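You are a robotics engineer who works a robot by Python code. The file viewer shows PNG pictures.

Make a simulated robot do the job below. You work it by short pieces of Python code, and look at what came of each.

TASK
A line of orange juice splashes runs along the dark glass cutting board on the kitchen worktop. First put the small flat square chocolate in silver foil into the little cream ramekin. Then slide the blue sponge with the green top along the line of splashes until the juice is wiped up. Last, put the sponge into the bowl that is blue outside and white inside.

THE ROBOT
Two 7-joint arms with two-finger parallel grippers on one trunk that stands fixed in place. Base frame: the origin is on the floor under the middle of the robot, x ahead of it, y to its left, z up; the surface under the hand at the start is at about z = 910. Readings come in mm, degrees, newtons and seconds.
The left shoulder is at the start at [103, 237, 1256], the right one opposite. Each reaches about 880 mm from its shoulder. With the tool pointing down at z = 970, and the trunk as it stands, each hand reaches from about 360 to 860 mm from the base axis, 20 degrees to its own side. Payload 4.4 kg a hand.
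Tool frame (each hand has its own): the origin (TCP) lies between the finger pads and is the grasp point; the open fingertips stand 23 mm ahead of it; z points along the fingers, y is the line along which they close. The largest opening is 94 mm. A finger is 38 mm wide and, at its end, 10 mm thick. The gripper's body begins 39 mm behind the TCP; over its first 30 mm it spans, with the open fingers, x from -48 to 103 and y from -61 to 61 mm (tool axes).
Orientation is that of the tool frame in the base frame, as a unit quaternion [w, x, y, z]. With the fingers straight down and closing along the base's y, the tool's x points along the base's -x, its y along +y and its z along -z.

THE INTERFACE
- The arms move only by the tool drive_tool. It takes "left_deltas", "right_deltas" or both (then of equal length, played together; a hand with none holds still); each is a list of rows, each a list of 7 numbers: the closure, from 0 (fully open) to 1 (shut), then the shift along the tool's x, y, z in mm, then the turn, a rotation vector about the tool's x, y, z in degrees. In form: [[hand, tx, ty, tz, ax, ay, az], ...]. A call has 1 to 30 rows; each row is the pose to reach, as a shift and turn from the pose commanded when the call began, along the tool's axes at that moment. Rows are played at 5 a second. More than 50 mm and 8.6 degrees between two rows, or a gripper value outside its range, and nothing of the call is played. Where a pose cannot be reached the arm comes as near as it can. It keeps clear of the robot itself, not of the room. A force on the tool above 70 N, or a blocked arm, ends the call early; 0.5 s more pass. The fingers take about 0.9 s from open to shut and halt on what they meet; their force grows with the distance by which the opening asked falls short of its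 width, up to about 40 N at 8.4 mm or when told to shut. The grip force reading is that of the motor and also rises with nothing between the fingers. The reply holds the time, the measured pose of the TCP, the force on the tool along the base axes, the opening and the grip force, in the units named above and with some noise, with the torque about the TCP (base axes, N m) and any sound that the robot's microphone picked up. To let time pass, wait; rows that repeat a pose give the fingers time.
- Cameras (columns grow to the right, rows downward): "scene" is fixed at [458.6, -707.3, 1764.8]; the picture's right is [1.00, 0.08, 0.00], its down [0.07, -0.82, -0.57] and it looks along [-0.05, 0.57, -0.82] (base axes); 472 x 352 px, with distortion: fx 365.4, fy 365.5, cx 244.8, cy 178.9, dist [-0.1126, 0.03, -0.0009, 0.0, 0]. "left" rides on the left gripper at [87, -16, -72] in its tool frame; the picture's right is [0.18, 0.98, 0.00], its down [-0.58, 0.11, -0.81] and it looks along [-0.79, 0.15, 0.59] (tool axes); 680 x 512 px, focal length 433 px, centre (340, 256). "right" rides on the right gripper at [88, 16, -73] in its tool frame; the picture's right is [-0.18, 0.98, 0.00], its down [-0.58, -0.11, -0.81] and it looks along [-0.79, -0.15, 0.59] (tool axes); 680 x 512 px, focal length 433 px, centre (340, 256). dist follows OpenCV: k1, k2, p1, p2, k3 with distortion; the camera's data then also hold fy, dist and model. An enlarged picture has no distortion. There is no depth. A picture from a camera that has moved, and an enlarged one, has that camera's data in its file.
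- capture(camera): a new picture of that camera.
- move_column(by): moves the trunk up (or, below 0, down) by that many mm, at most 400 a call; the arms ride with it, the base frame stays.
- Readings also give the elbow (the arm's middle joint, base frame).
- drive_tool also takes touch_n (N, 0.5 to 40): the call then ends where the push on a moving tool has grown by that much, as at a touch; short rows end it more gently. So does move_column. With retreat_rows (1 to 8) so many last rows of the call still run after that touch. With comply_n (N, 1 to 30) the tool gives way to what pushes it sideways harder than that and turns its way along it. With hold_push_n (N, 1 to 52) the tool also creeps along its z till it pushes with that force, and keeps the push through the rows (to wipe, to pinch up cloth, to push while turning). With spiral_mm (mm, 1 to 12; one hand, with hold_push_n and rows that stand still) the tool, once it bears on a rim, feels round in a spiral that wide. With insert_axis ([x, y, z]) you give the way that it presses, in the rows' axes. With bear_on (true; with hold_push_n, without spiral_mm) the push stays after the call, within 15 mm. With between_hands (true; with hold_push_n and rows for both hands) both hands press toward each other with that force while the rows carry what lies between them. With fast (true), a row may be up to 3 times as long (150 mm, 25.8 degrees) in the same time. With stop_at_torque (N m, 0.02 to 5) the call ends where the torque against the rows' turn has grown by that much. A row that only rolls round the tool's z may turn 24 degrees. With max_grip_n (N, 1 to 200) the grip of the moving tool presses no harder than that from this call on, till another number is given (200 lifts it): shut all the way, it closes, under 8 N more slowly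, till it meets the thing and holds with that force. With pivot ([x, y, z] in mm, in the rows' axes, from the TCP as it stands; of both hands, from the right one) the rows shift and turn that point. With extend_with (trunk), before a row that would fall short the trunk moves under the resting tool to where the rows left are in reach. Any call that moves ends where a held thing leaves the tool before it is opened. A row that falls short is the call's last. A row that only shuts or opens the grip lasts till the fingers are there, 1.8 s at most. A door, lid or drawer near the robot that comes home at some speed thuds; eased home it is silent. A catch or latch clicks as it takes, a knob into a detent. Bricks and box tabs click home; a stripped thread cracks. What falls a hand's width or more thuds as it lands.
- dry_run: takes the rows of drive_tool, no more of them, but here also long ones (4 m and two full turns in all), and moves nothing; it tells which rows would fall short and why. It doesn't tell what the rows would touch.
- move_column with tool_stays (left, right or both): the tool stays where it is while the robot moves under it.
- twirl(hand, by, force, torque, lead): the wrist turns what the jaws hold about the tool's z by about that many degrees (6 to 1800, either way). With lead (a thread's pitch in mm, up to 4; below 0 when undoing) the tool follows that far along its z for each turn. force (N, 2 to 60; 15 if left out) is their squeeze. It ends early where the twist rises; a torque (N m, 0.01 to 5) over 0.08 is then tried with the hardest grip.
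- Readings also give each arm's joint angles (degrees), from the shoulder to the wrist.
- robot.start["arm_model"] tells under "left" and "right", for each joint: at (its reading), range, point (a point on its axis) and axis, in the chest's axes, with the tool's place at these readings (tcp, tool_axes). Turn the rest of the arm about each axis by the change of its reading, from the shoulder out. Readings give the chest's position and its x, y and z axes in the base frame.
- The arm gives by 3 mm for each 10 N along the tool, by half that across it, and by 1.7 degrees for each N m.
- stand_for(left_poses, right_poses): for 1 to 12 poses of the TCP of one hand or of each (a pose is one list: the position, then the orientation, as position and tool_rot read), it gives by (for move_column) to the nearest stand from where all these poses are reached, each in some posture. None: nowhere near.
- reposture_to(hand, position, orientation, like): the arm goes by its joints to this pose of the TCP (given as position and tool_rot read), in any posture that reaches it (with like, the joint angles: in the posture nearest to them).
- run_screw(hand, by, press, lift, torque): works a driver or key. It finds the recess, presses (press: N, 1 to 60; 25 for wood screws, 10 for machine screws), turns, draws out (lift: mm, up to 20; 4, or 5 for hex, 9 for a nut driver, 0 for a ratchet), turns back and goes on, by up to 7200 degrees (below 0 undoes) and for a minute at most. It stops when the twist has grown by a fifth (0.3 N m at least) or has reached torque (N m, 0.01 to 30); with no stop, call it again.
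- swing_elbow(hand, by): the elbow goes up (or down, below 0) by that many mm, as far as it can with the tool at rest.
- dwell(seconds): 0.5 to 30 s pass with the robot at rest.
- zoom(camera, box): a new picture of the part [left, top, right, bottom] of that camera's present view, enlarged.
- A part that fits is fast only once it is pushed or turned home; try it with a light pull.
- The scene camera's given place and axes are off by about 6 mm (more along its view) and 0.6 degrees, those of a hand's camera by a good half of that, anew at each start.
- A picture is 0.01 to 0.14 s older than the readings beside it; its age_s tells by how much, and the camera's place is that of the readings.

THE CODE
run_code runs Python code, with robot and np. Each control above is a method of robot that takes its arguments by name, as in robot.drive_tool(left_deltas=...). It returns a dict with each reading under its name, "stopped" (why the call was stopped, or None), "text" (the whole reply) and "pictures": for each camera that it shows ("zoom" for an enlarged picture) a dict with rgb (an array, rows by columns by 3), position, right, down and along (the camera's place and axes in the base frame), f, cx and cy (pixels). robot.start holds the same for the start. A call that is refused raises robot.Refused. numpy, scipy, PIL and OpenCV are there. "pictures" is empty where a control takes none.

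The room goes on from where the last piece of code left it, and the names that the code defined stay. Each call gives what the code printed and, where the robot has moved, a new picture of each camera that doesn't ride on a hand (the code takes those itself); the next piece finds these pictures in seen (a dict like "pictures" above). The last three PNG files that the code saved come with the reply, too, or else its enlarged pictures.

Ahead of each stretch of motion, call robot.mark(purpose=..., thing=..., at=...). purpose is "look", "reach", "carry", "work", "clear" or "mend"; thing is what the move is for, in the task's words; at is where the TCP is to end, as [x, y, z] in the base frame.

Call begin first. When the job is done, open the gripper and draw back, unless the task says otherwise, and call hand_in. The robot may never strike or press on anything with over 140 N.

Request:
begin()

```text
The code runs in /workdir/runs/start0.
t: 0.0
left_position: [387.6, -25.5, 1228.5]
left_tool_rot: [0.0, -0.001, 1.0, 0.0]
left_ft_force: [-0.4, -0.2, 0.1]
left_ft_torque: [0.0, 0.01, 0.0]
left_opening: 94.5
left_finger_force: 0.1
left_joint angles: [103.4, 37.9, -61.0, 121.1, -71.9, 96.3, -72.6]
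left_elbow: [463.0, 308.8, 1341.6]
right_position: [400.4, -347.2, 1199.8]
right_tool_rot: [0.0, 0.0, 1.0, 0.0]
right_ft_force: [-0.6, -0.4, 0.4]
right_ft_torque: [-0.01, 0.01, 0.01]
right_opening: 94.0
right_finger_force: 0.0
right_joint angles: [42.5, 97.2, -15.1, 132.9, -70.2, 97.7, -126.4]
right_elbow: [172.5, -604.3, 1305.9]
trunk travel left (down, up): [-244.0, 144.0]
chest position: [58.1, 0.3, 1235.8]
chest axes: [[0.9938, 0.0, -0.1114], [0.0, 1.0, 0.0], [0.1114, 0.0, 0.9938]]
at 0 s; pictures: scene
```

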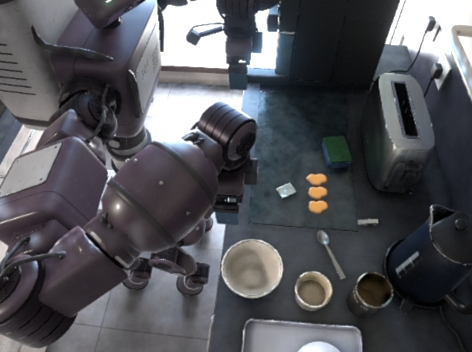

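```python
from PIL import Image
print(robot.start.keys())
print(robot.start['arm_model'])
def save(p,name):
    Image.fromarray(np.asarray(p['rgb']).astype(np.uint8)).save(name)
z1=robot.zoom(camera='scene',box=[240,100,400,240])['pictures']['zoom']
save(z1,'z1.png')
print({k:v for k,v in z1.items() if k!='rgb'}, z1['rgb'].shape)
pl=robot.capture(camera='left')['pictures']['left'];save(pl,'l.png')
pr=robot.capture(camera='right')['pictures']['right'];save(pr,'r.png')
print({k:v for k,v in pl.items() if k!='rgb'})
print({k:v for k,v in pr.items() if k!='rgb'})
```

```text
dict_keys(['stopped', 'text', 't', 'left_position', 'left_tool_rot', 'left_ft_force', 'left_ft_torque', 'left_opening', 'left_finger_force', 'left_joint angles', 'left_elbow', 'right_position', 'right_tool_rot', 'right_ft_force', 'right_ft_torque', 'right_opening', 'right_finger_force', 'right_joint angles', 'right_elbow', 'trunk travel left (down, up)', 'chest position', 'chest axes', 'pictures', 'arm_model'])
{'left': {'at': [103.39, 37.95, -61.03, 121.08, -71.85, 96.32, -72.61], 'range': [[-66.0, 170.0], [-23.0, 147.0], [-147.0, 147.0], [2.0, 144.0], [-164.0, 164.0], [-115.0, 115.0], [-172.0, 172.0]], 'point': [[20.0, 170.8, 0.0], [41.3, 236.8, 25.7], [143.4, 267.7, 60.7], [387.8, 309.8, 151.2], [381.6, 196.9, 172.6], [309.4, -26.0, 190.5], [315.5, -26.0, 135.9]], 'axis': [[0.0, -0.9553, -0.2955], [-0.2316, -0.2875, 0.9294], [-0.9097, -0.2747, -0.3116], [0.3696, -0.1929, -0.9089], [0.3073, 0.9485, -0.0763], [0.9484, -0.2987, 0.1064], [-0.1114, 0.0, 0.9938]], 'slides': [False, False, False, False, False, False, False], 'tcp': [327.5, -26.0, 29.5], 'tool_axes': [[-0.9938, -0.0001, -0.1114], [-0.0001, 1.0, 0.0], [0.1114, 0.0, -0.9938]]}, 'right': {'at': [42.48, 97.19, -15.11, 132.88, -70.18, 97.75, -126.39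], 'range': [[-66.0, 170.0], [-23.0, 147.0], [-147.0, 147.0], [2.0, 144.0], [-164.0, 164.0], [-115.0, 115.0], [-172.0, 172.0]], 'point': [[20.0, -170.8, 0.0], [34.8, -243.1, 5.5], [47.9, -353.0, 24.4], [106.7, -603.8, 82.2], [191.5, -534.4, 117.4], [325.2, -346.9, 164.2], [331.3, -346.9, 109.6]], 'axis': [[0.0, -0.9553, 0.2955], [-0.7376, -0.1996, -0.6451], [0.1172, -0.9787, 0.1687], [-0.4497, 0.0991, 0.8877], [0.5691, 0.7978, 0.1992], [-0.8001, 0.5931, -0.0896], [0.1112, -0.0001, -0.9938]], 'slides': [False, False, False, False, False, False, False], 'tcp': [343.2, -347.0, 3.2], 'tool_axes': [[-0.9938, -0.0001, -0.1112], [-0.0001, 1.0, -0.0001], [0.1112, -0.0001, -0.9938]]}}
{'position': array([ 458.6, -707.3, 1764.8]), 'right': array([0.9966, 0.0825, 0.    ]), 'down': array([ 0.0678, -0.8182, -0.5709]), 'along': array([-0.0471,  0.5689, -0.8211]), 'f': 893.6, 'cx': 47.2, 'cy': 197.5, 'age_s': 0.089} (351, 472, 3)
{'position': array([ 299.1,  -41.8, 1300.1]), 'right': array([-1.843e-01,  9.829e-01, -9.000e-04]), 'down': array([0.5815, 0.1098, 0.8061]), 'along': array([ 0.7924,  0.148 , -0.5918]), 'f': 433.4, 'cx': 340.0, 'cy': 256.0, 'age_s': 0.027}
{'position': array([ 313.7, -331.4, 1273.5]), 'right': array([ 1.844e-01,  9.828e-01, -6.000e-04]), 'down': array([ 0.5823, -0.1087,  0.8057]), 'along': array([ 0.7918, -0.1489, -0.5923]), 'f': 433.4, 'cx': 340.0, 'cy': 256.0, 'age_s': 0.035}
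at 0 s; pictures: z1.png, l.png, r.png
```

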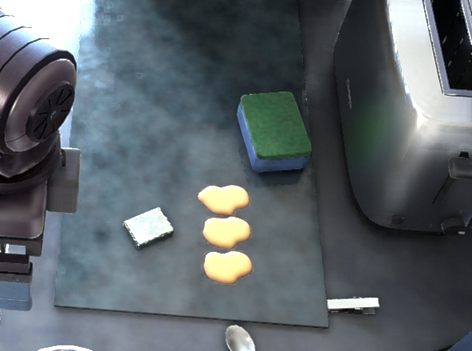

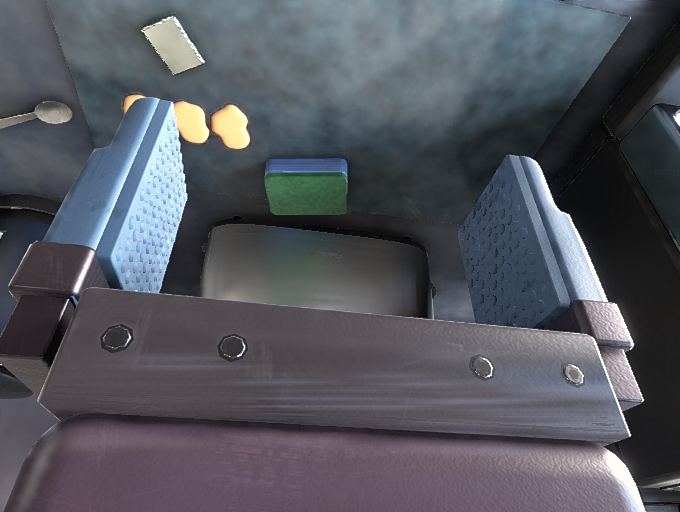

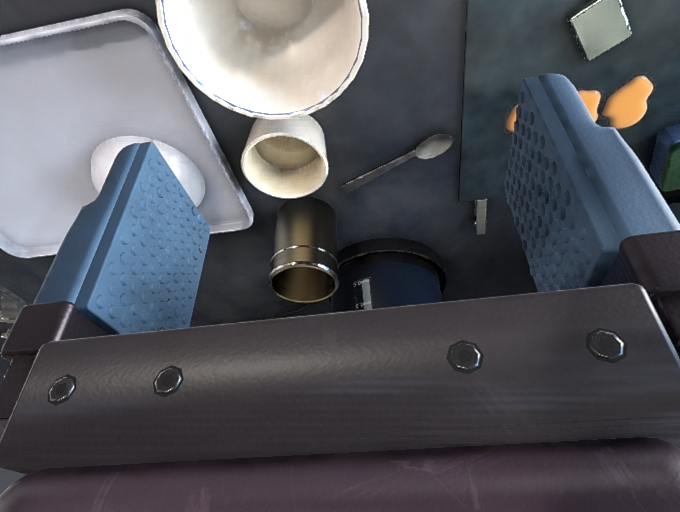

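```python
z2=robot.zoom(camera='scene',box=[200,220,400,352])['pictures']['zoom']
def up(p,name,s=2):
    im=Image.fromarray(np.asarray(p['rgb']).astype(np.uint8)); im.resize((im.width*s,im.height*s),Image.LANCZOS).save(name)
up(z2,'z2.png')
sc=robot.capture(camera='scene')['pictures']['scene']; up(sc,'s.png',3)
print({k:v for k,v in sc.items() if k!='rgb'})
z3=robot.zoom(camera='right',box=[130,0,410,210])['pictures']['zoom']; save(z3,'z3.png')
```

```text
{'position': array([ 458.6, -707.3, 1764.8]), 'right': array([0.9966, 0.0825, 0.    ]), 'down': array([ 0.0678, -0.8182, -0.5709]), 'along': array([-0.0471,  0.5689, -0.8211]), 'f': 365.4, 'cx': 244.8, 'cy': 178.9, 'fy': 365.5, 'dist': array([-0.1126,  0.03  , -0.0009,  0.    ,  0.    ]), 'model': 'radial', 'age_s': 0.089}
at 0 s; pictures: z2.png, s.png, z3.png
```

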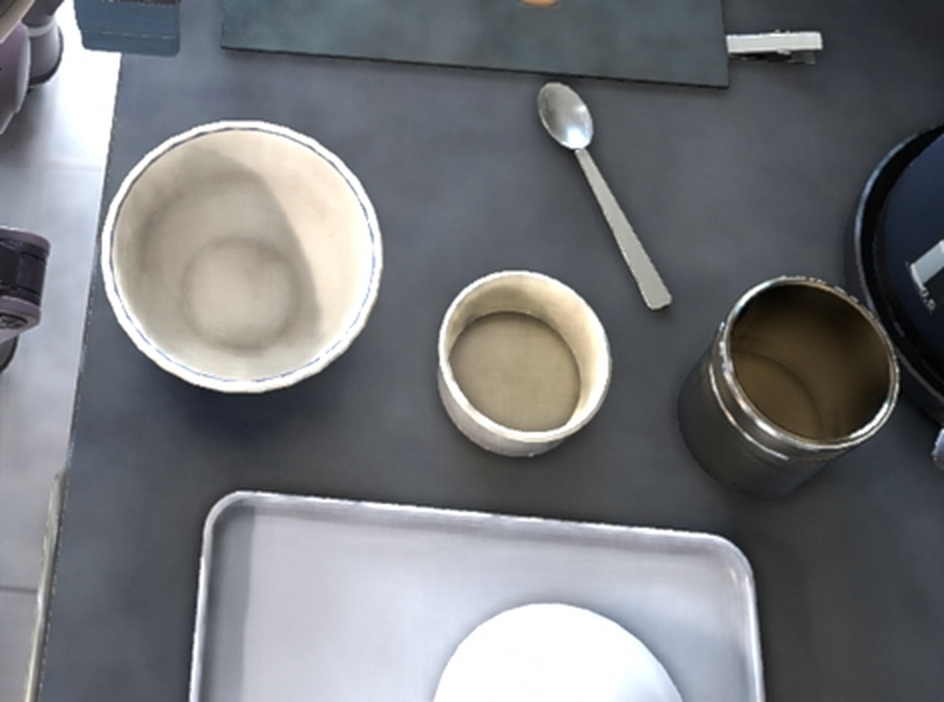

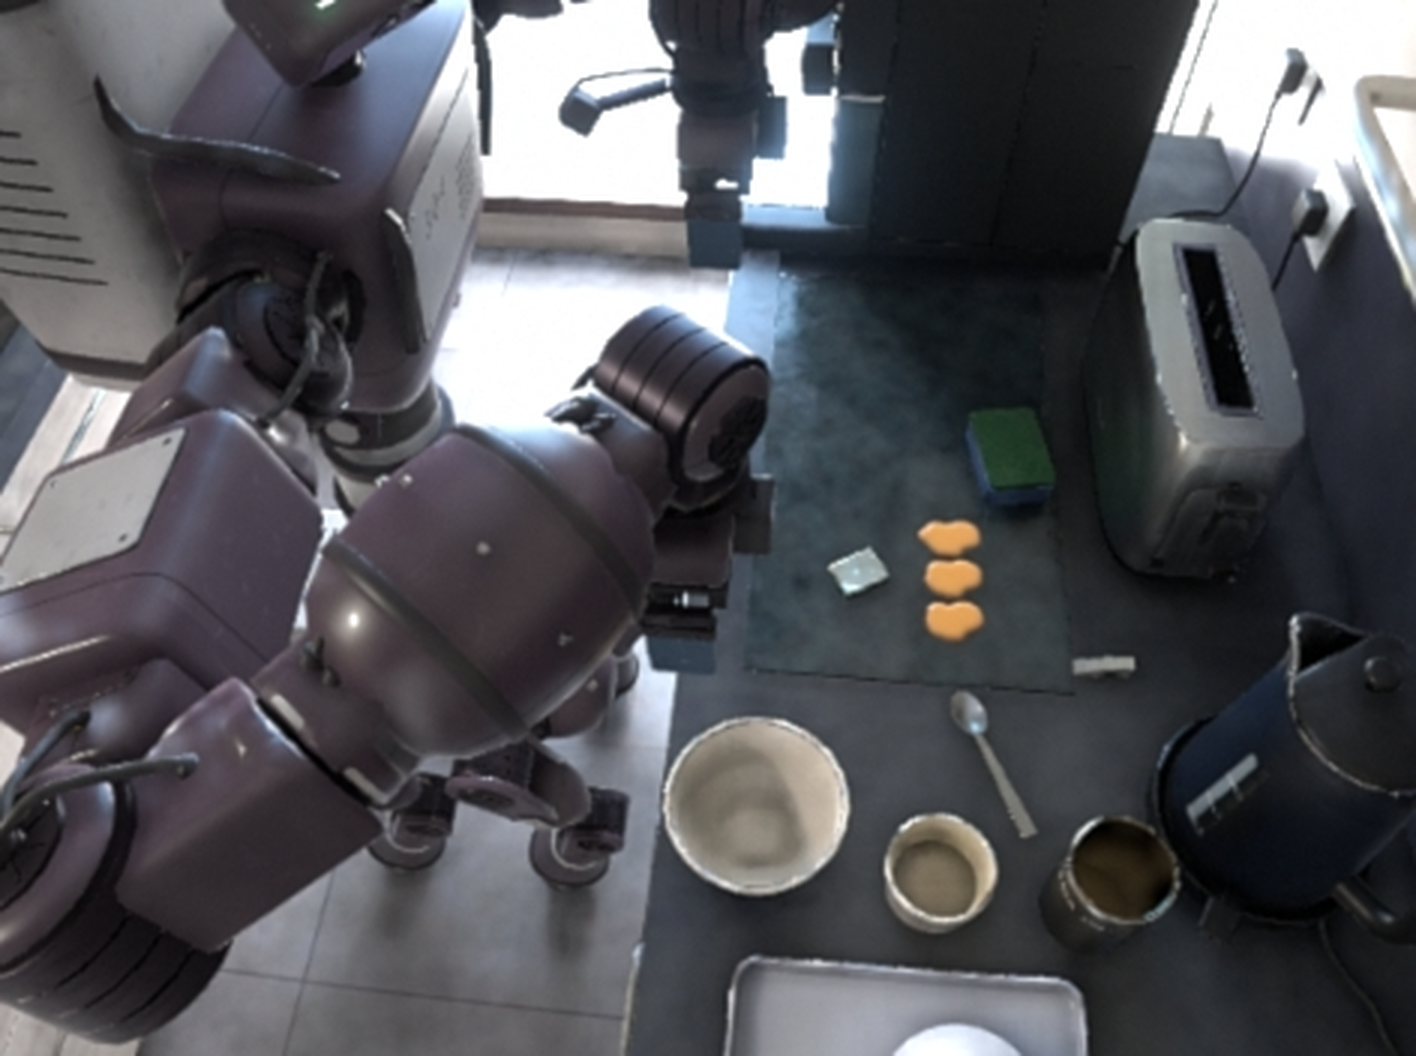

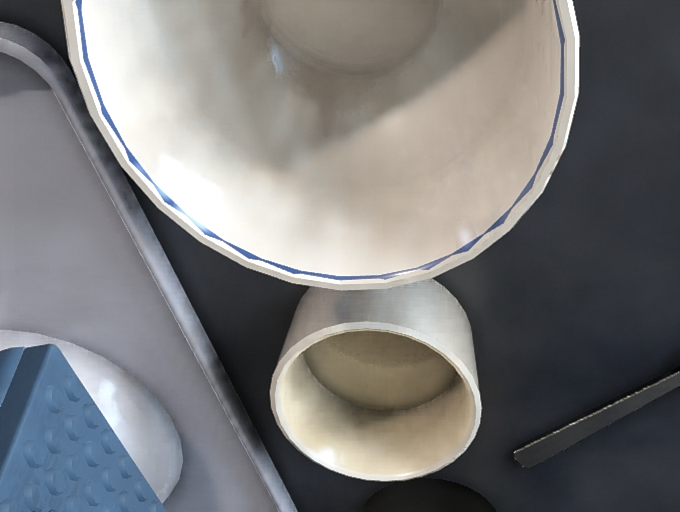

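```python
import cv2
from scipy.spatial.transform import Rotation as Rot
def ray(p,u,v):
    if 'dist' in p and p.get('dist') is not None:
        K=np.array([[p['f'],0,p['cx']],[0,p.get('fy',p['f']),p['cy']],[0,0,1]])
        x,y=cv2.undistortPoints(np.array([[[u,v]]],float),K,np.array(p['dist']))[0,0]
    else:
        x=(u-p['cx'])/p['f'];y=(v-p['cy'])/p['f']
    d=np.array(p['along'])+x*np.array(p['right'])+y*np.array(p['down'])
    return np.array(p['position'],float),d/np.linalg.norm(d)
def onz(p,u,v,z):
    o,d=ray(p,u,v);return o+d*(z-o[2])/d[2]
def tri(obs):
    A=np.zeros((3,3));b=np.zeros(3)
    rs=[ray(*o) for o in obs]
    for o,d in rs:
        M=np.eye(3)-np.outer(d,d);A+=M;b+=M@o
    X=np.linalg.solve(A,b)
    return X.round(1),[round(float(np.linalg.norm(np.cross(X-o,d))),1) for o,d in rs]
def proj(p,X):
    d=np.array(X,float)-np.array(p['position']);z=d@p['along']
    x=d@p['right']/z;y=d@p['down']/z
    if 'dist' in p and p.get('dist') is not None:
        k1,k2,p1,p2,k3=p['dist'];r2=x*x+y*y;s=1+k1*r2+k2*r2*r2
        x,y=x*s+2*p1*x*y+p2*(r2+2*x*x),y*s+p1*(r2+2*y*y)+2*p2*x*y
    return np.array([p['cx']+p['f']*x,p['cy']+p['f']*y])
cl=robot.zoom(camera='left',box=[115,0,235,90])['pictures']['zoom'];save(cl,'cl.png')
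cr=robot.zoom(camera='right',box=[540,0,660,90])['pictures']['zoom'];save(cr,'cr.png')
cs=robot.zoom(camera='scene',box=[260,165,340,225])['pictures']['zoom'];up(cs,'cs.png')
```

```text
at 0 s; pictures: cl.png, cr.png, cs.png
```

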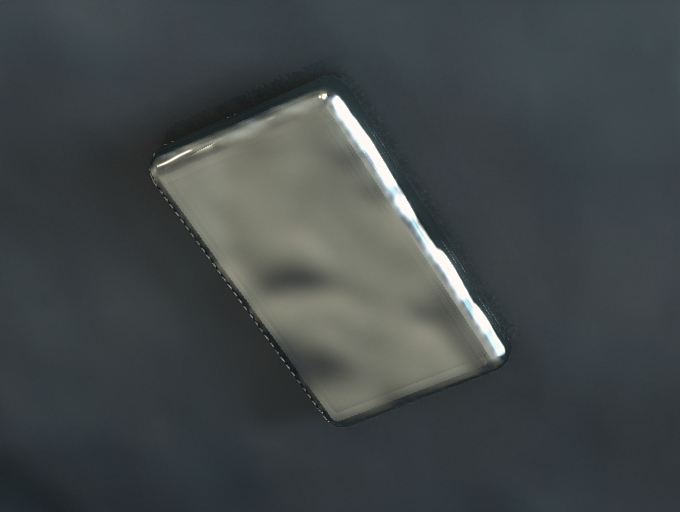

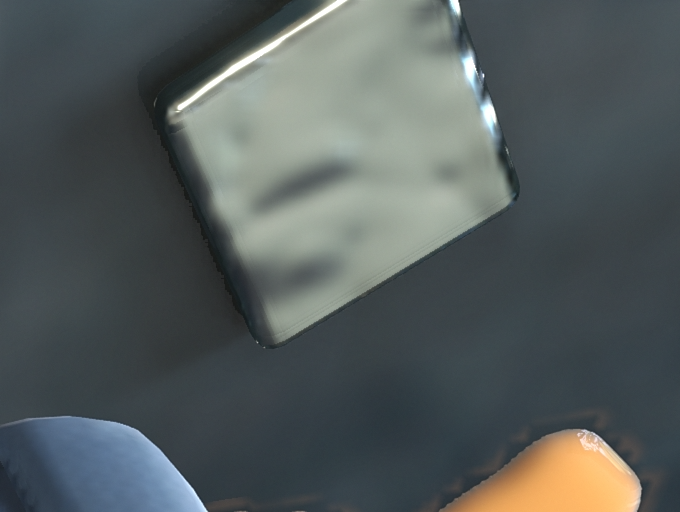

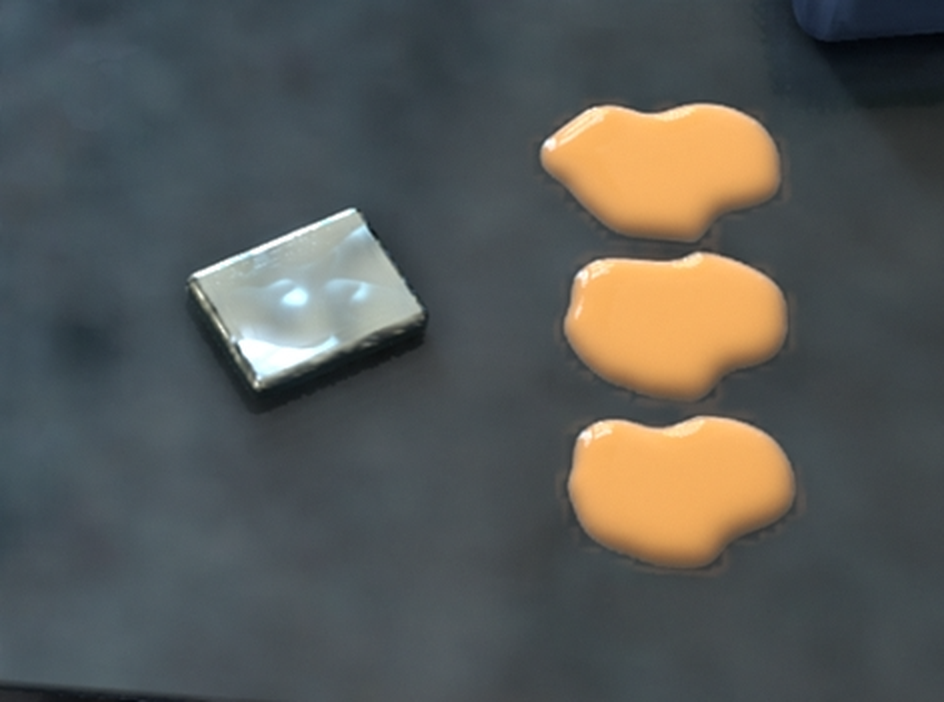

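```python
S={'A':(187/2,277/2),'B':(355/2,207/2),'C':(428/2,315/2),'D':(256/2,390/2)}
L={'A':(328,88),'B':(508,360),'C':(335,426),'D':(150,168)}
Rr={'B':(520,200),'C':(265,349),'D':(163,110)}
for k in 'ABCD':
    o=[(cs,*S[k]),(cl,*L[k])]+([(cr,*Rr[k])] if k in Rr else [])
    print(k,tri(o), tri(o[1:]) if len(o)>2 else '')
    print('   ',[onz(*x,922).round(1) for x in o])
sl=robot.zoom(camera='left',box=[245,140,365,230])['pictures']['zoom'];save(sl,'sl.png')
ss=robot.zoom(camera='scene',box=[300,122,380,182])['pictures']['zoom'];up(ss,'ss.png')
br=robot.zoom(camera='right',box=[400,110,580,245])['pictures']['zoom'];save(br,'br.png')
```

```text
A (array([ 497.9, -148.5,  919.6]), [0.7, 0.7]) 
    [array([ 498.4, -149.6,  922. ]), array([ 496., -148.,  922.])]
B (array([ 537.5, -125.5,  915.9]), [3.1, 0.9, 3.5]) (array([ 538.7, -126.4,  912.4]), [1.7, 1.7])
    [array([ 538. , -126.1,  922. ]), array([ 534.7, -124.5,  922. ]), array([ 530.8, -132.3,  922. ])]
C (array([ 555.3, -155.2,  915.5]), [3.4, 0.8, 3.8]) (array([ 557.2, -156.4,  911. ]), [1.7, 1.7])
    [array([ 555.6, -155.6,  922. ]), array([ 551.9, -153.5,  922. ]), array([ 547.9, -162.2,  922. ])]
D (array([ 515.4, -178.7,  914.8]), [2.9, 1.6, 4.0]) (array([ 517.3, -179.9,  910.2]), [2.2, 2.2])
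    [array([ 515.6, -179.8,  922. ]), array([ 513.2, -176.1,  922. ]), array([ 508.2, -185.3,  922. ])]
at 0 s; pictures: sl.png, ss.png, br.png
```

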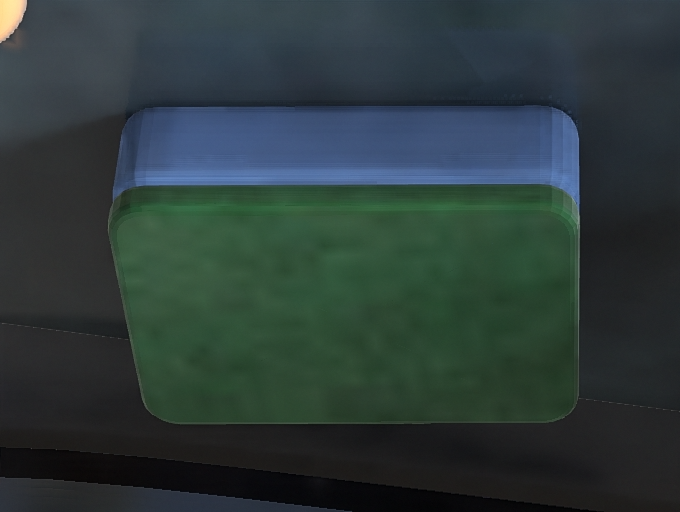

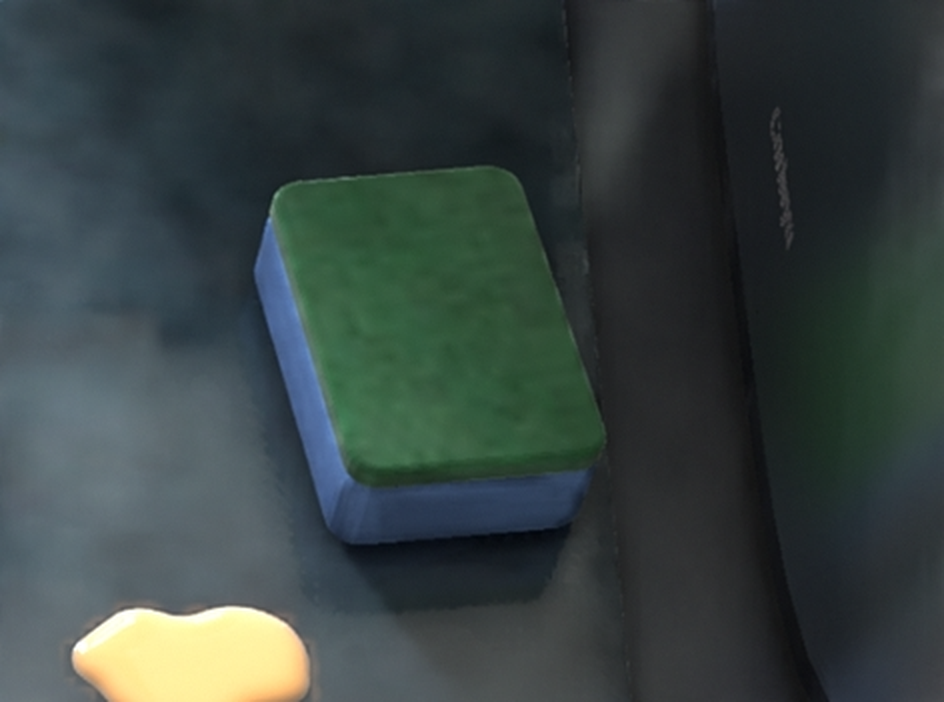

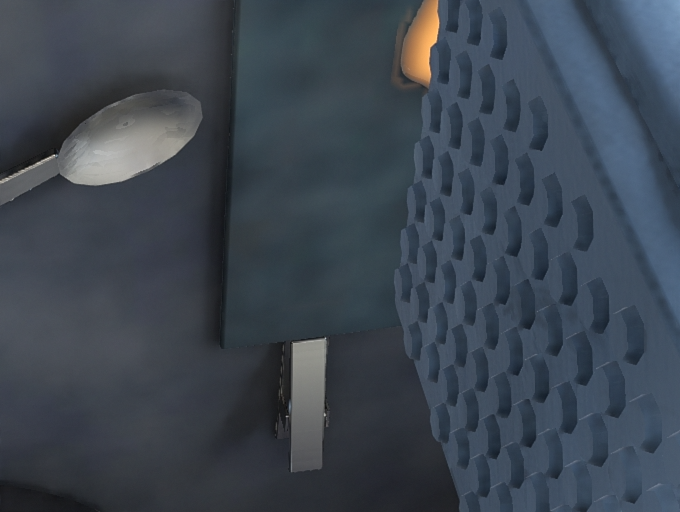

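```python
# sponge top virtual corners
SS={'a':(268,184),'b':(514,163),'c':(610,447),'d':(350,469)}
SL={'a':(579,209),'b':(578,422),'c':(148,424),'d':(106,211)}
for k in 'abcd':
    print(k,tri([(ss,SS[k][0]/2,SS[k][1]/2),(sl,*SL[k])]), onz(sl,*SL[k],945).round(1), onz(ss,SS[k][0]/2,SS[k][1]/2,945).round(1))
print('bottom', onz(sl,125,107,914),onz(sl,579,104,914))
print('juice')
for uv in [(540,152),(700,103),(782,165),(690,242),(564,325),(788,315),(690,400),(568,485),(796,485),(690,568)]:
    print(onz(cs,uv[0]/2,uv[1]/2,914).round(1))
print('juice L',[onz(pl,*uv,914).round(1) for uv in [(231,104),(249,128),(238,149),(211,122),(198,143),(123,104)]])
print('board',[onz(sc,u/3,v/3,914).round(1) for u,v in [(745,668),(1073,692),(1043,290),(780,265)]], onz(br,223,348,914))
print('board L',[onz(pl,*uv,914).round(1) for uv in [(631,17),(48,0),(90,148)]])
def circfit(p,pts,z):
    P=np.array([onz(p,u,v,z)[:2] for u,v in pts]);A=np.c_[2*P,np.ones(len(P))];s=np.linalg.lstsq(A,(P**2).sum(1),rcond=None)[0]
    return s[:2].round(1),round(np.sqrt(s[2]+s[0]**2+s[1]**2),1)
for z in (945,955,965,975):
    print('ram',z,circfit(z2,[(439/2,355/2),(520/2,270/2),(611/2,360/2),(528/2,443/2)],z),circfit(z3,[(271,395),(370,322),(481,410),(385,481)],z))
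for z in (965,975,985,995):
    print('bowl',z,circfit(z2,[(102/2,255/2),(240/2,121/2),(383/2,255/2),(245/2,393/2)],z),circfit(z3,[(62,5),(130,180),(360,290),(520,220),(579,50)],z))
print('toaster base',[onz(sc,u/3,v/3,910).round(0) for u,v in [(1085,380),(1100,540),(1140,575)]],[onz(pl,*uv,910).round(0) for uv in [(215,224),(320,229),(420,243)]])
print('toaster top',[onz(sc,u/3,v/3,1090).round(0) for u,v in [(1140,225),(1180,440),(1300,440)]])
print('kettle base',[onz(sc,u/3,v/3,915).round(0) for u,v in [(1150,800),(1200,715)]], 'spout',[onz(sc,1295/3,618/3,z).round(0) for z in (1100,1150)])
print('cup', tri([(sc,1122/3,870/3),(pr,305,282)]))
```

```text
a (array([630.7,  29.2, 943.9]), [2.3, 2.3]) [627.2  27.5 945. ] [632.   30.8 945. ]
b (array([694.8,  42.3, 942.3]), [3.0, 3.0]) [688.2  39.5 945. ] [696.   43.3 945. ]
c (array([711.3, -50.3, 943.3]), [2.7, 2.7]) [706.1 -51.7 945. ] [712.8 -48.9 945. ]
d (array([647.2, -62.6, 944.7]), [1.7, 1.7]) [644.8 -63.4 945. ] [648.4 -61.1 945. ]
bottom [645.37612158 -62.80744532 914.        ] [627.50745481  27.8160029  914.        ]
juice
[ 583.8 -100.5  914. ]
[623.5 -82.4 914. ]
[642.8 -99.5 914. ]
[ 619.6 -124.1  914. ]
[ 588.9 -150.6  914. ]
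[ 642.2 -143.3  914. ]
[ 618.1 -169.2  914. ]
[ 589.1 -194.8  914. ]
[ 641.9 -190.4  914. ]
[ 616.6 -214.7  914. ]
juice L [array([ 579.4, -102.6,  914. ]), array([605.9, -84.1, 914. ]), array([637.1, -95.7, 914. ]), array([ 605.6, -123.8,  914. ]), array([ 636.8, -139.4,  914. ]), array([ 599.8, -210.8,  914. ])]
board [array([ 430.6, -256.3,  914. ]), array([ 717.3, -257.7,  914. ]), array([732. , 252.1, 914. ]), array([430.7, 265.9, 914. ])] [ 712.89928273 -261.58845546  914.        ]
board L [array([428.7, 236.5, 914. ]), array([ 506.4, -251.3,  914. ]), array([ 666.5, -259.3,  914. ])]
ram 945 (array([ 593.9, -432.6]), np.float64(43.0)) (array([ 596.2, -440.5]), np.float64(43.1))
ram 955 (array([ 592.2, -436. ]), np.float64(42.4)) (array([ 587.6, -437.2]), np.float64(41.8))
ram 965 (array([ 590.6, -439.3]), np.float64(41.9)) (array([ 579. , -433.9]), np.float64(40.5))
ram 975 (array([ 588.9, -442.7]), np.float64(41.4)) (array([ 570.4, -430.6]), np.float64(39.1))
bowl 965 (array([ 450.3, -398.4]), np.float64(70.9)) (array([ 453.9, -412.2]), np.float64(73.2))
bowl 975 (array([ 450.4, -402.2]), np.float64(70.0)) (array([ 449.4, -409.6]), np.float64(70.8))
bowl 985 (array([ 450.5, -406.1]), np.float64(69.1)) (array([ 444.8, -407. ]), np.float64(68.4))
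bowl 995 (array([ 450.6, -410. ]), np.float64(68.2)) (array([ 440.3, -404.3]), np.float64(66.0))
toaster base [array([767., 119., 910.]), array([760., -90., 910.]), array([ 794., -127.,  910.])] [array([ 780., -128.,  910.]), array([764.,  16., 910.]), array([768., 165., 910.])]
toaster top [array([ 779.,  156., 1090.]), array([ 774., -114., 1090.]), array([ 877., -105., 1090.])]
kettle base [array([ 773., -354.,  915.]), array([ 827., -273.,  915.])] spout [array([ 830., -285., 1100.]), array([ 802., -317., 1150.])]
cup (array([ 713.1, -446.6, 1006.2]), [0.3, 0.3])
at 0 s; pictures: none, as the robot has not moved
```

```python
R0=np.array([[-1,0,0],[0,1,0],[0,0,-1.]])
def Ry(yaw): return Rot.from_euler('z',yaw,degrees=True).as_matrix()@R0
def q2R(q): return Rot.from_quat([q[1],q[2],q[3],q[0]]).as_matrix()
cmd={'p':np.array(robot.start['right_position'],float),'yaw':0.,'g':0.}
def row(p,yaw,g):
    Rc=Ry(cmd['yaw'])
    t=Rc.T@(np.array(p,float)-cmd['p'])
    return [float(np.clip(g,0,1)),*map(float,t),0.,0.,float(-(yaw-cmd['yaw']))]
def G(mm): return 1-mm/94.
keys=[([525,-152,980],30.5),([525,-152,938],30.5),([525,-152,1000],30.5),([590,-437,1020],-30),([590,-437,945],-30),([590,-437,1020],-79.5),([669,-10,1010],-79.5),([669,-10,945],-79.5),([611,-35,960],0),([611,-215,945],0),([449,-407,1040],0),([449,-407,970],0)]
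r=robot.dry_run(right_deltas=[row(p,y,0) for p,y in keys]);print(r['text'])
Rt=q2R(robot.start['right_tool_rot']);Pt=np.array(robot.start['right_position'])
print(Rt.T@(pr['position']-Pt))
for x in (19,-19):
    for y in (-47,47,-57,57):
        print(x,y,proj(pr,Pt+Rt@np.array([x,y,23])).round(1))
f1=robot.zoom(camera='right',box=[0,125,300,350])['pictures']['zoom'];save(f1,'f1.png')
f2=robot.zoom(camera='right',box=[380,65,680,290])['pictures']['zoom'];save(f2,'f2.png')
g1=robot.zoom(camera='scene',box=[170,0,300,97])['pictures']['zoom'];up(g1,'g1.png')
```

```text
every row is in reach
[ 86.7  15.8 -73.7]
19 -47 [162.7 141.9]
19 47 [516.3  85.1]
19 -57 [129.9 147.1]
19 57 [559.4  78.2]
-19 -47 [218.4 228.5]
-19 47 [499.6 193.2]
-19 -57 [191.5 231.9]
-19 57 [533. 189.]
at 0 s; pictures: scene, f1.png, f2.png, g1.png
```

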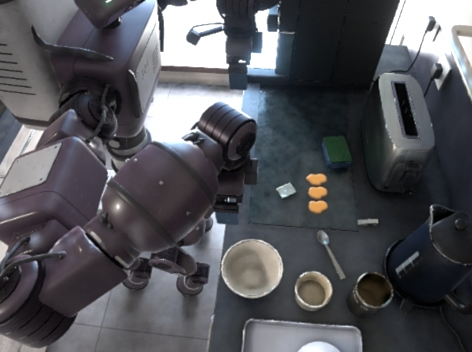

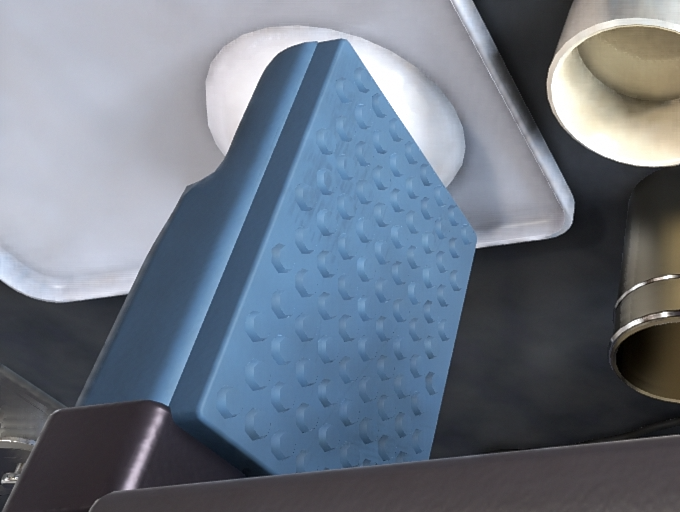

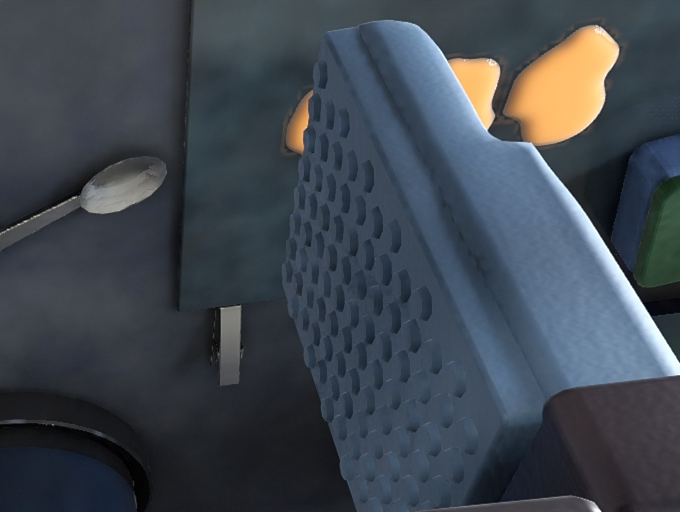

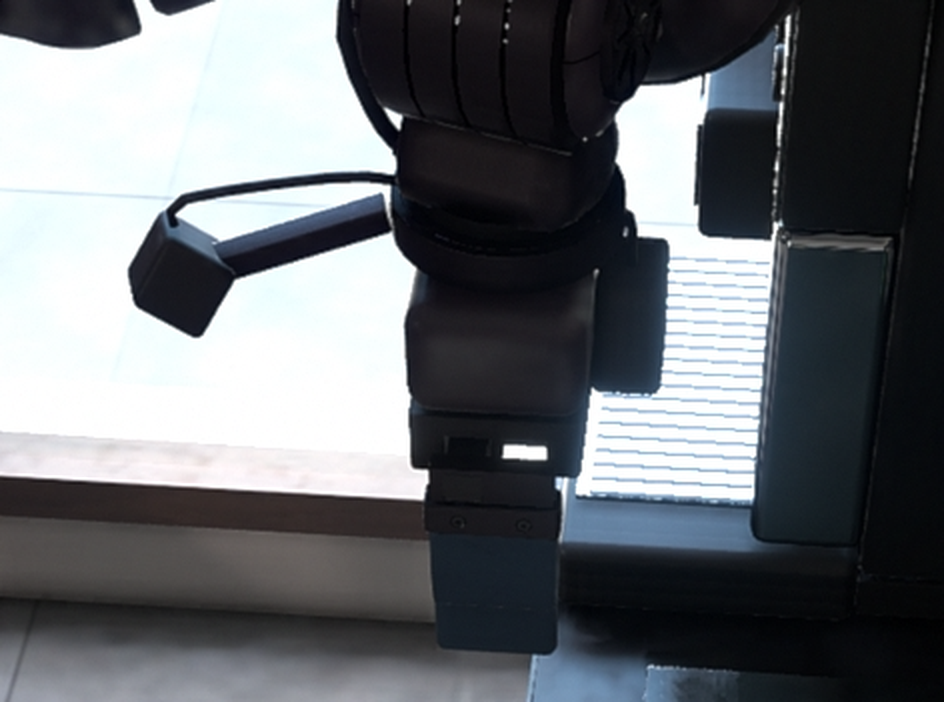

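```python
from scipy.interpolate import PchipInterpolator
last={}
def brief(r):
    R=q2R(r['right_tool_rot'])
    print('t',r['t'],'stop',r['stopped'],'p',r['right_position'],'yaw',round(np.degrees(np.arctan2(R[1,1],R[0,1]))-90,1),'z',R[:,2].round(3),'F',r['right_ft_force'],'T',r['right_ft_torque'],'open',r['right_opening'],'grip',r['right_finger_force'],'elbow',r['right_elbow'],'J',r['right_joint angles'])
def plan(wps,vmax=36,wmax=7.5,nmin=3):
    W=np.array([[*cmd['p'],cmd['yaw'],cmd['g']]]+[[*p,y,g] for p,y,g in wps],float)
    d=np.maximum(np.maximum(np.linalg.norm(np.diff(W[:,:3],axis=0),axis=1)/vmax,np.abs(np.diff(W[:,3]))/wmax),1e-3)
    s=np.r_[0,np.cumsum(d)];f=PchipInterpolator(s,W)
    ss_=np.linspace(0,s[-1],600);D=f(ss_)
    c=np.r_[0,np.cumsum(np.maximum(np.linalg.norm(np.diff(D[:,:3],axis=0),axis=1)/vmax,np.abs(np.diff(D[:,3]))/wmax)+1e-9)]
    n=max(nmin,int(np.ceil(c[-1]+2.2)))
    k=np.arange(n)+.5;w=np.minimum(1,np.minimum(k,n-k)/2.2);u=np.cumsum(w)/w.sum()*c[-1]
    return f(np.interp(u,c,ss_))
def play(P,**kw):
    rows=[row(x[:3],x[3],x[4]) for x in P]
    r=robot.drive_tool(right_deltas=rows,**kw)
    x=P[-1];cmd.update(p=np.array(x[:3],float),yaw=float(x[3]),g=float(x[4]))
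    if r['stopped']: cmd['p']=np.array(r['right_position'],float);print(r['text'])
    last['r']=r;brief(r);return r
def go(wps,vmax=36,wmax=7.5,nmin=3,**kw): return play(plan(wps,vmax,wmax,nmin),**kw)
P=plan([([500,-190,1065],25,G(64)),([525,-152,978],30.5,G(58))])
print(len(P),robot.dry_run(right_deltas=[row(x[:3],x[3],x[4]) for x in P])['text'])
robot.mark(purpose='reach',thing='small flat square chocolate in silver foil',at=[525,-152,938])
r=play(P)
h1=robot.capture(camera='right')['pictures']['right'];save(h1,'h1.png')
h1z=robot.zoom(camera='right',box=[220,0,460,180])['pictures']['zoom'];save(h1z,'h1z.png')
```

```text
12 every row is in reach
t 2.8 stop None p [524.7, -151.9, 976.3] yaw 30.5 z [-0.006 -0.002 -1.   ] F [-0.2, -0.4, 0.8] T [0.03, 0.01, -0.02] open 58.9 grip 0.2 elbow [380.9, -467.2, 1135.1] J [61.7, 52.3, -59.2, 113.7, -106.6, 92.6, -140.3]
at 3 s; pictures: scene, h1.png, h1z.png
```

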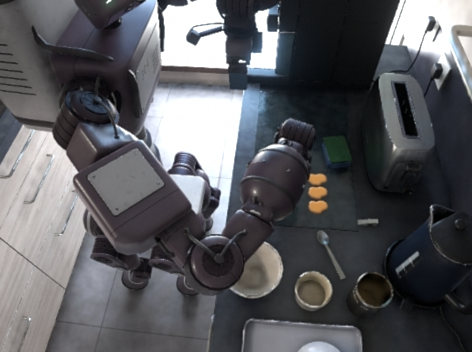

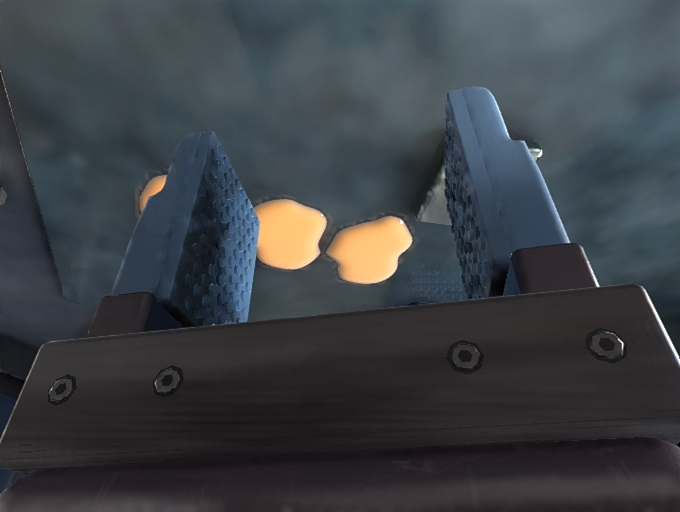

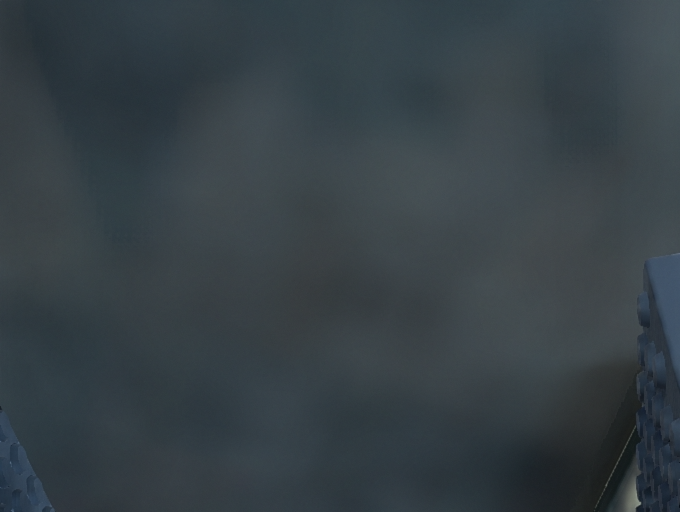

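```python
print(last['r']['text'])
print({k:v for k,v in h1.items() if k!='rgb'})
print('choc pred',proj(h1,[525,-152,920]),'juice pred',[proj(h1,[611,y,914]).round(0) for y in (-102,-148,-194)])
print('silver',[onz(h1,*uv,920).round(1) for uv in [(416,218),(542,152)]],'juice',[onz(h1,*uv,914).round(1) for uv in [(370,248),(288,234)]])
h2=robot.capture(camera='right')['pictures']['right'];save(h2,'h2.png')
l2=robot.capture(camera='left')['pictures']['left'];save(l2,'l2.png')
h2z=robot.zoom(camera='right',box=[380,100,580,250])['pictures']['zoom'];save(h2z,'h2z.png')
```

```text
t: 2.8
left_position: [387.5, -25.5, 1228.7]
left_tool_rot: [0.0, -0.001, 1.0, 0.0]
left_ft_force: [-0.8, 0.1, -0.1]
left_ft_torque: [0.0, 0.01, -0.02]
left_opening: 94.5
left_finger_force: 0.1
left_joint angles: [103.5, 38.0, -60.9, 121.1, -71.7, 96.4, -72.5]
left_elbow: [460.9, 308.8, 1341.2]
right_position: [524.7, -151.9, 976.3]
right_tool_rot: [-0.003, -0.263, 0.965, 0.0]
right_ft_force: [-0.2, -0.4, 0.8]
right_ft_torque: [0.03, 0.01, -0.02]
right_opening: 58.9
right_finger_force: 0.2
right_joint angles: [61.7, 52.3, -59.2, 113.7, -106.6, 92.6, -140.3]
right_elbow: [380.9, -467.2, 1135.1]
right joints allow a turn about the tool's z of: [320.0, -30.0]
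trunk travel left (down, up): [-244.0, 144.0]
chest position: [57.9, 0.1, 1235.0]
chest axes: [[0.9936, 0.0, -0.1129], [0.0, 1.0, 0.0], [0.1129, 0.0, 0.9936]]
{'position': array([ 440.8, -182.4, 1050.1]), 'right': array([-3.405e-01,  9.402e-01, -9.000e-04]), 'down': array([0.5582, 0.203 , 0.8045]), 'along': array([ 0.7566,  0.2734, -0.594 ]), 'f': 433.4, 'cx': 340.0, 'cy': 256.0, 'age_s': 0.039}
choc pred [340.08438871 106.51611897] juice pred [array([373., 259.]), array([290., 241.]), array([196., 221.])]
silver [array([ 567.6, -100.1,  920. ]), array([517.5, -72.9, 920. ])] juice [array([ 602.3, -107.6,  914. ]), array([ 605.7, -150.2,  914. ])]
at 3 s; pictures: h2.png, l2.png, h2z.png
```

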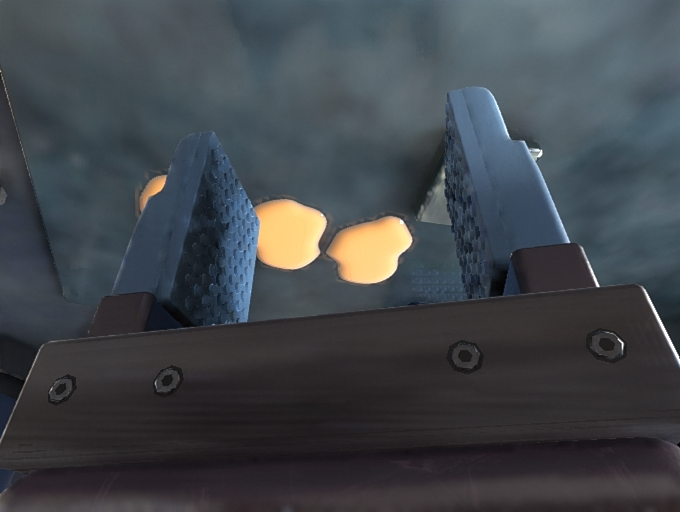

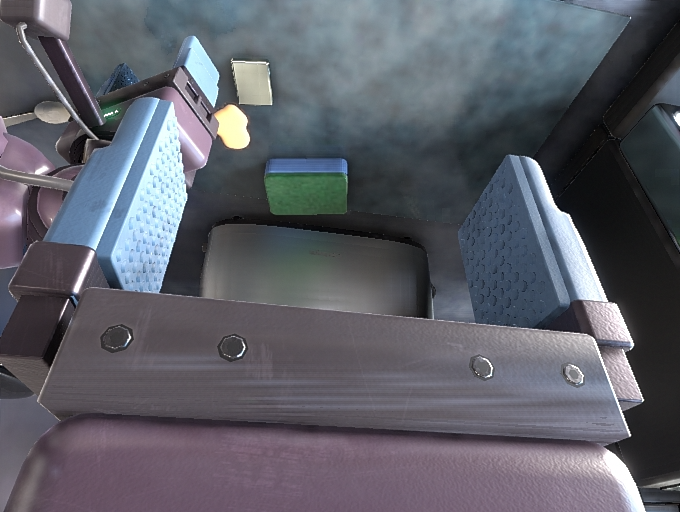

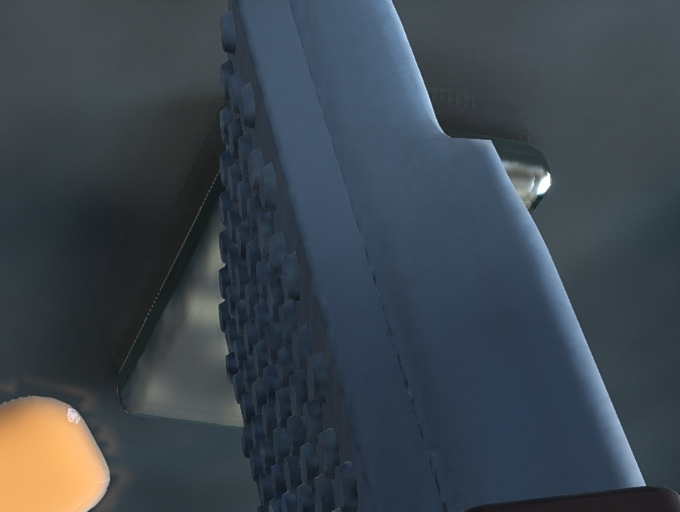

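```python
cl2=robot.zoom(camera='left',box=[195,38,315,128])['pictures']['zoom'];save(cl2,'cl2.png')
jz=robot.zoom(camera='right',box=[240,170,440,320])['pictures']['zoom'];save(jz,'jz.png')
s2=robot.zoom(camera='scene',box=[220,100,420,330])['pictures']['zoom'];up(s2,'s2.png')
```

```text
at 3 s; pictures: cl2.png, jz.png, s2.png
```

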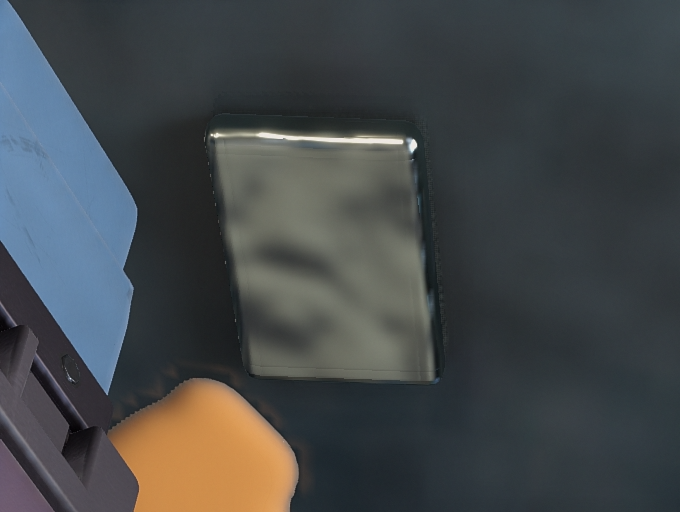

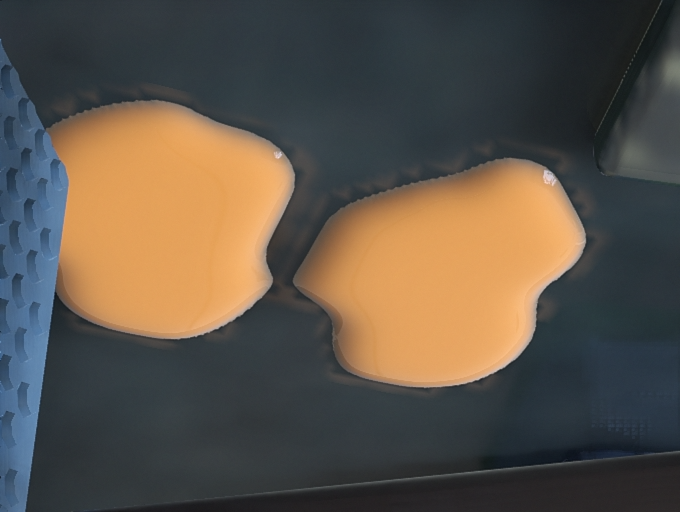

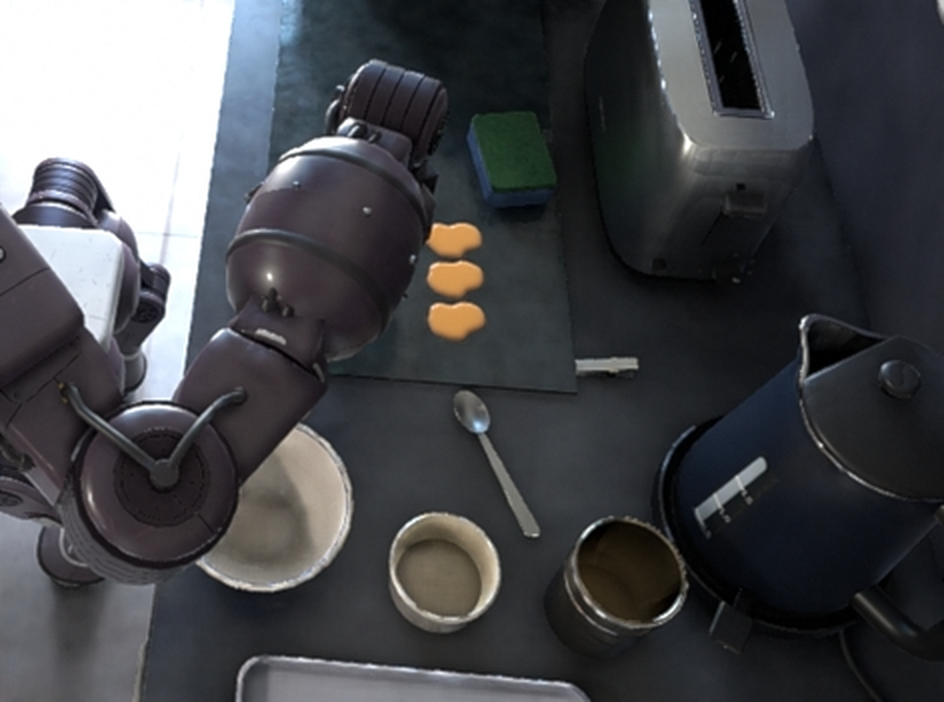

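```python
L2={'A':(424,139),'B':(442,384),'C':(246,378),'D':(204,131)}
for z in (916,920):
    Q={k:onz(cl2,*v,z) for k,v in L2.items()}
    c=np.mean(list(Q.values()),0);d=(Q['B']-Q['A']+Q['C']-Q['D'])/2;e=(Q['A']-Q['D']+Q['B']-Q['C'])/2
    print(z,{k:v.round(1) for k,v in Q.items()},c.round(1),np.linalg.norm(d),np.degrees(np.arctan2(d[1],d[0])),np.linalg.norm(e),np.degrees(np.arctan2(e[1],e[0]))-90)
print('C',tri([(cl2,246,378),(h2z,122,413)]),'A',tri([(cl2,414,145),(h2z,544,183)]))
print('juice glint',tri([(jz,549,177),(cr,589,440)]),tri([(jz,549,177),(cr,589,440),(cs,548/2,147/2)]))
print('juice glint2',tri([(jz,278,154),(f2,492,63)]))
print('juice tip',tri([(jz,294,282),(f2,504,112)]),tri([(jz,294,282),(pl,211,126)]))
```

```text
916 {'A': array([526.3, -66.1, 916. ]), 'B': array([572.2, -60.3, 916. ]), 'C': array([577.4, -94.9, 916. ]), 'D': array([ 531.5, -101.6,  916. ])} [551.9 -80.7 916. ] 46.33312176199541 7.7270166133243725 35.44126567712107 8.545411435959196
920 {'A': array([523.9, -65.8, 920. ]), 'B': array([569.3, -60.1, 920. ]), 'C': array([574.5, -94.4, 920. ]), 'D': array([ 529.1, -101. ,  920. ])} [549.2 -80.3 920. ] 45.85061073088899 7.727016613324368 35.072181941873794 8.54541143595931
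C (array([577.7, -94.8, 913.5]), [1.3, 1.3]) A (array([524.8, -67.6, 915. ]), [3.0, 3.0])
juice glint (array([583.7, -99. , 908. ]), [0.9, 0.9]) (array([586.4, -96.2, 905.9]), [0.5, 2.2, 2.6])
juice glint2 (array([ 591.1, -137.8,  909.2]), [0.7, 0.7])
juice tip (array([ 614.3, -127.8,  912.9]), [0.8, 0.8]) (array([ 615.3, -125.8,  910.9]), [1.7, 1.7])
at 3 s; pictures: none, as the robot has not moved
```

```python
robot.mark(purpose='reach',thing='small flat square chocolate in silver foil',at=[550,-82,935])
r=go([([550,-82,958],8,G(58))],vmax=28)
h3=robot.capture(camera='right')['pictures']['right'];save(h3,'h3.png')
h3z=robot.zoom(camera='right',box=[200,45,480,255])['pictures']['zoom'];save(h3z,'h3z.png')
l3=robot.zoom(camera='left',box=[160,0,360,150])['pictures']['zoom'];save(l3,'l3.png')
```

```text
t 4.6 stop None p [549.5, -80.4, 958.7] yaw 8.1 z [-0.002 -0.004 -1.   ] F [0.1, 0.6, 0.2] T [0.01, 0.02, -0.01] open 58.9 grip 0.1 elbow [412.9, -400.1, 1107.8] J [64.2, 40.3, -60.5, 104.1, -110.5, 94.4, -116.6]
at 5 s; pictures: scene, h3.png, h3z.png, l3.png
```

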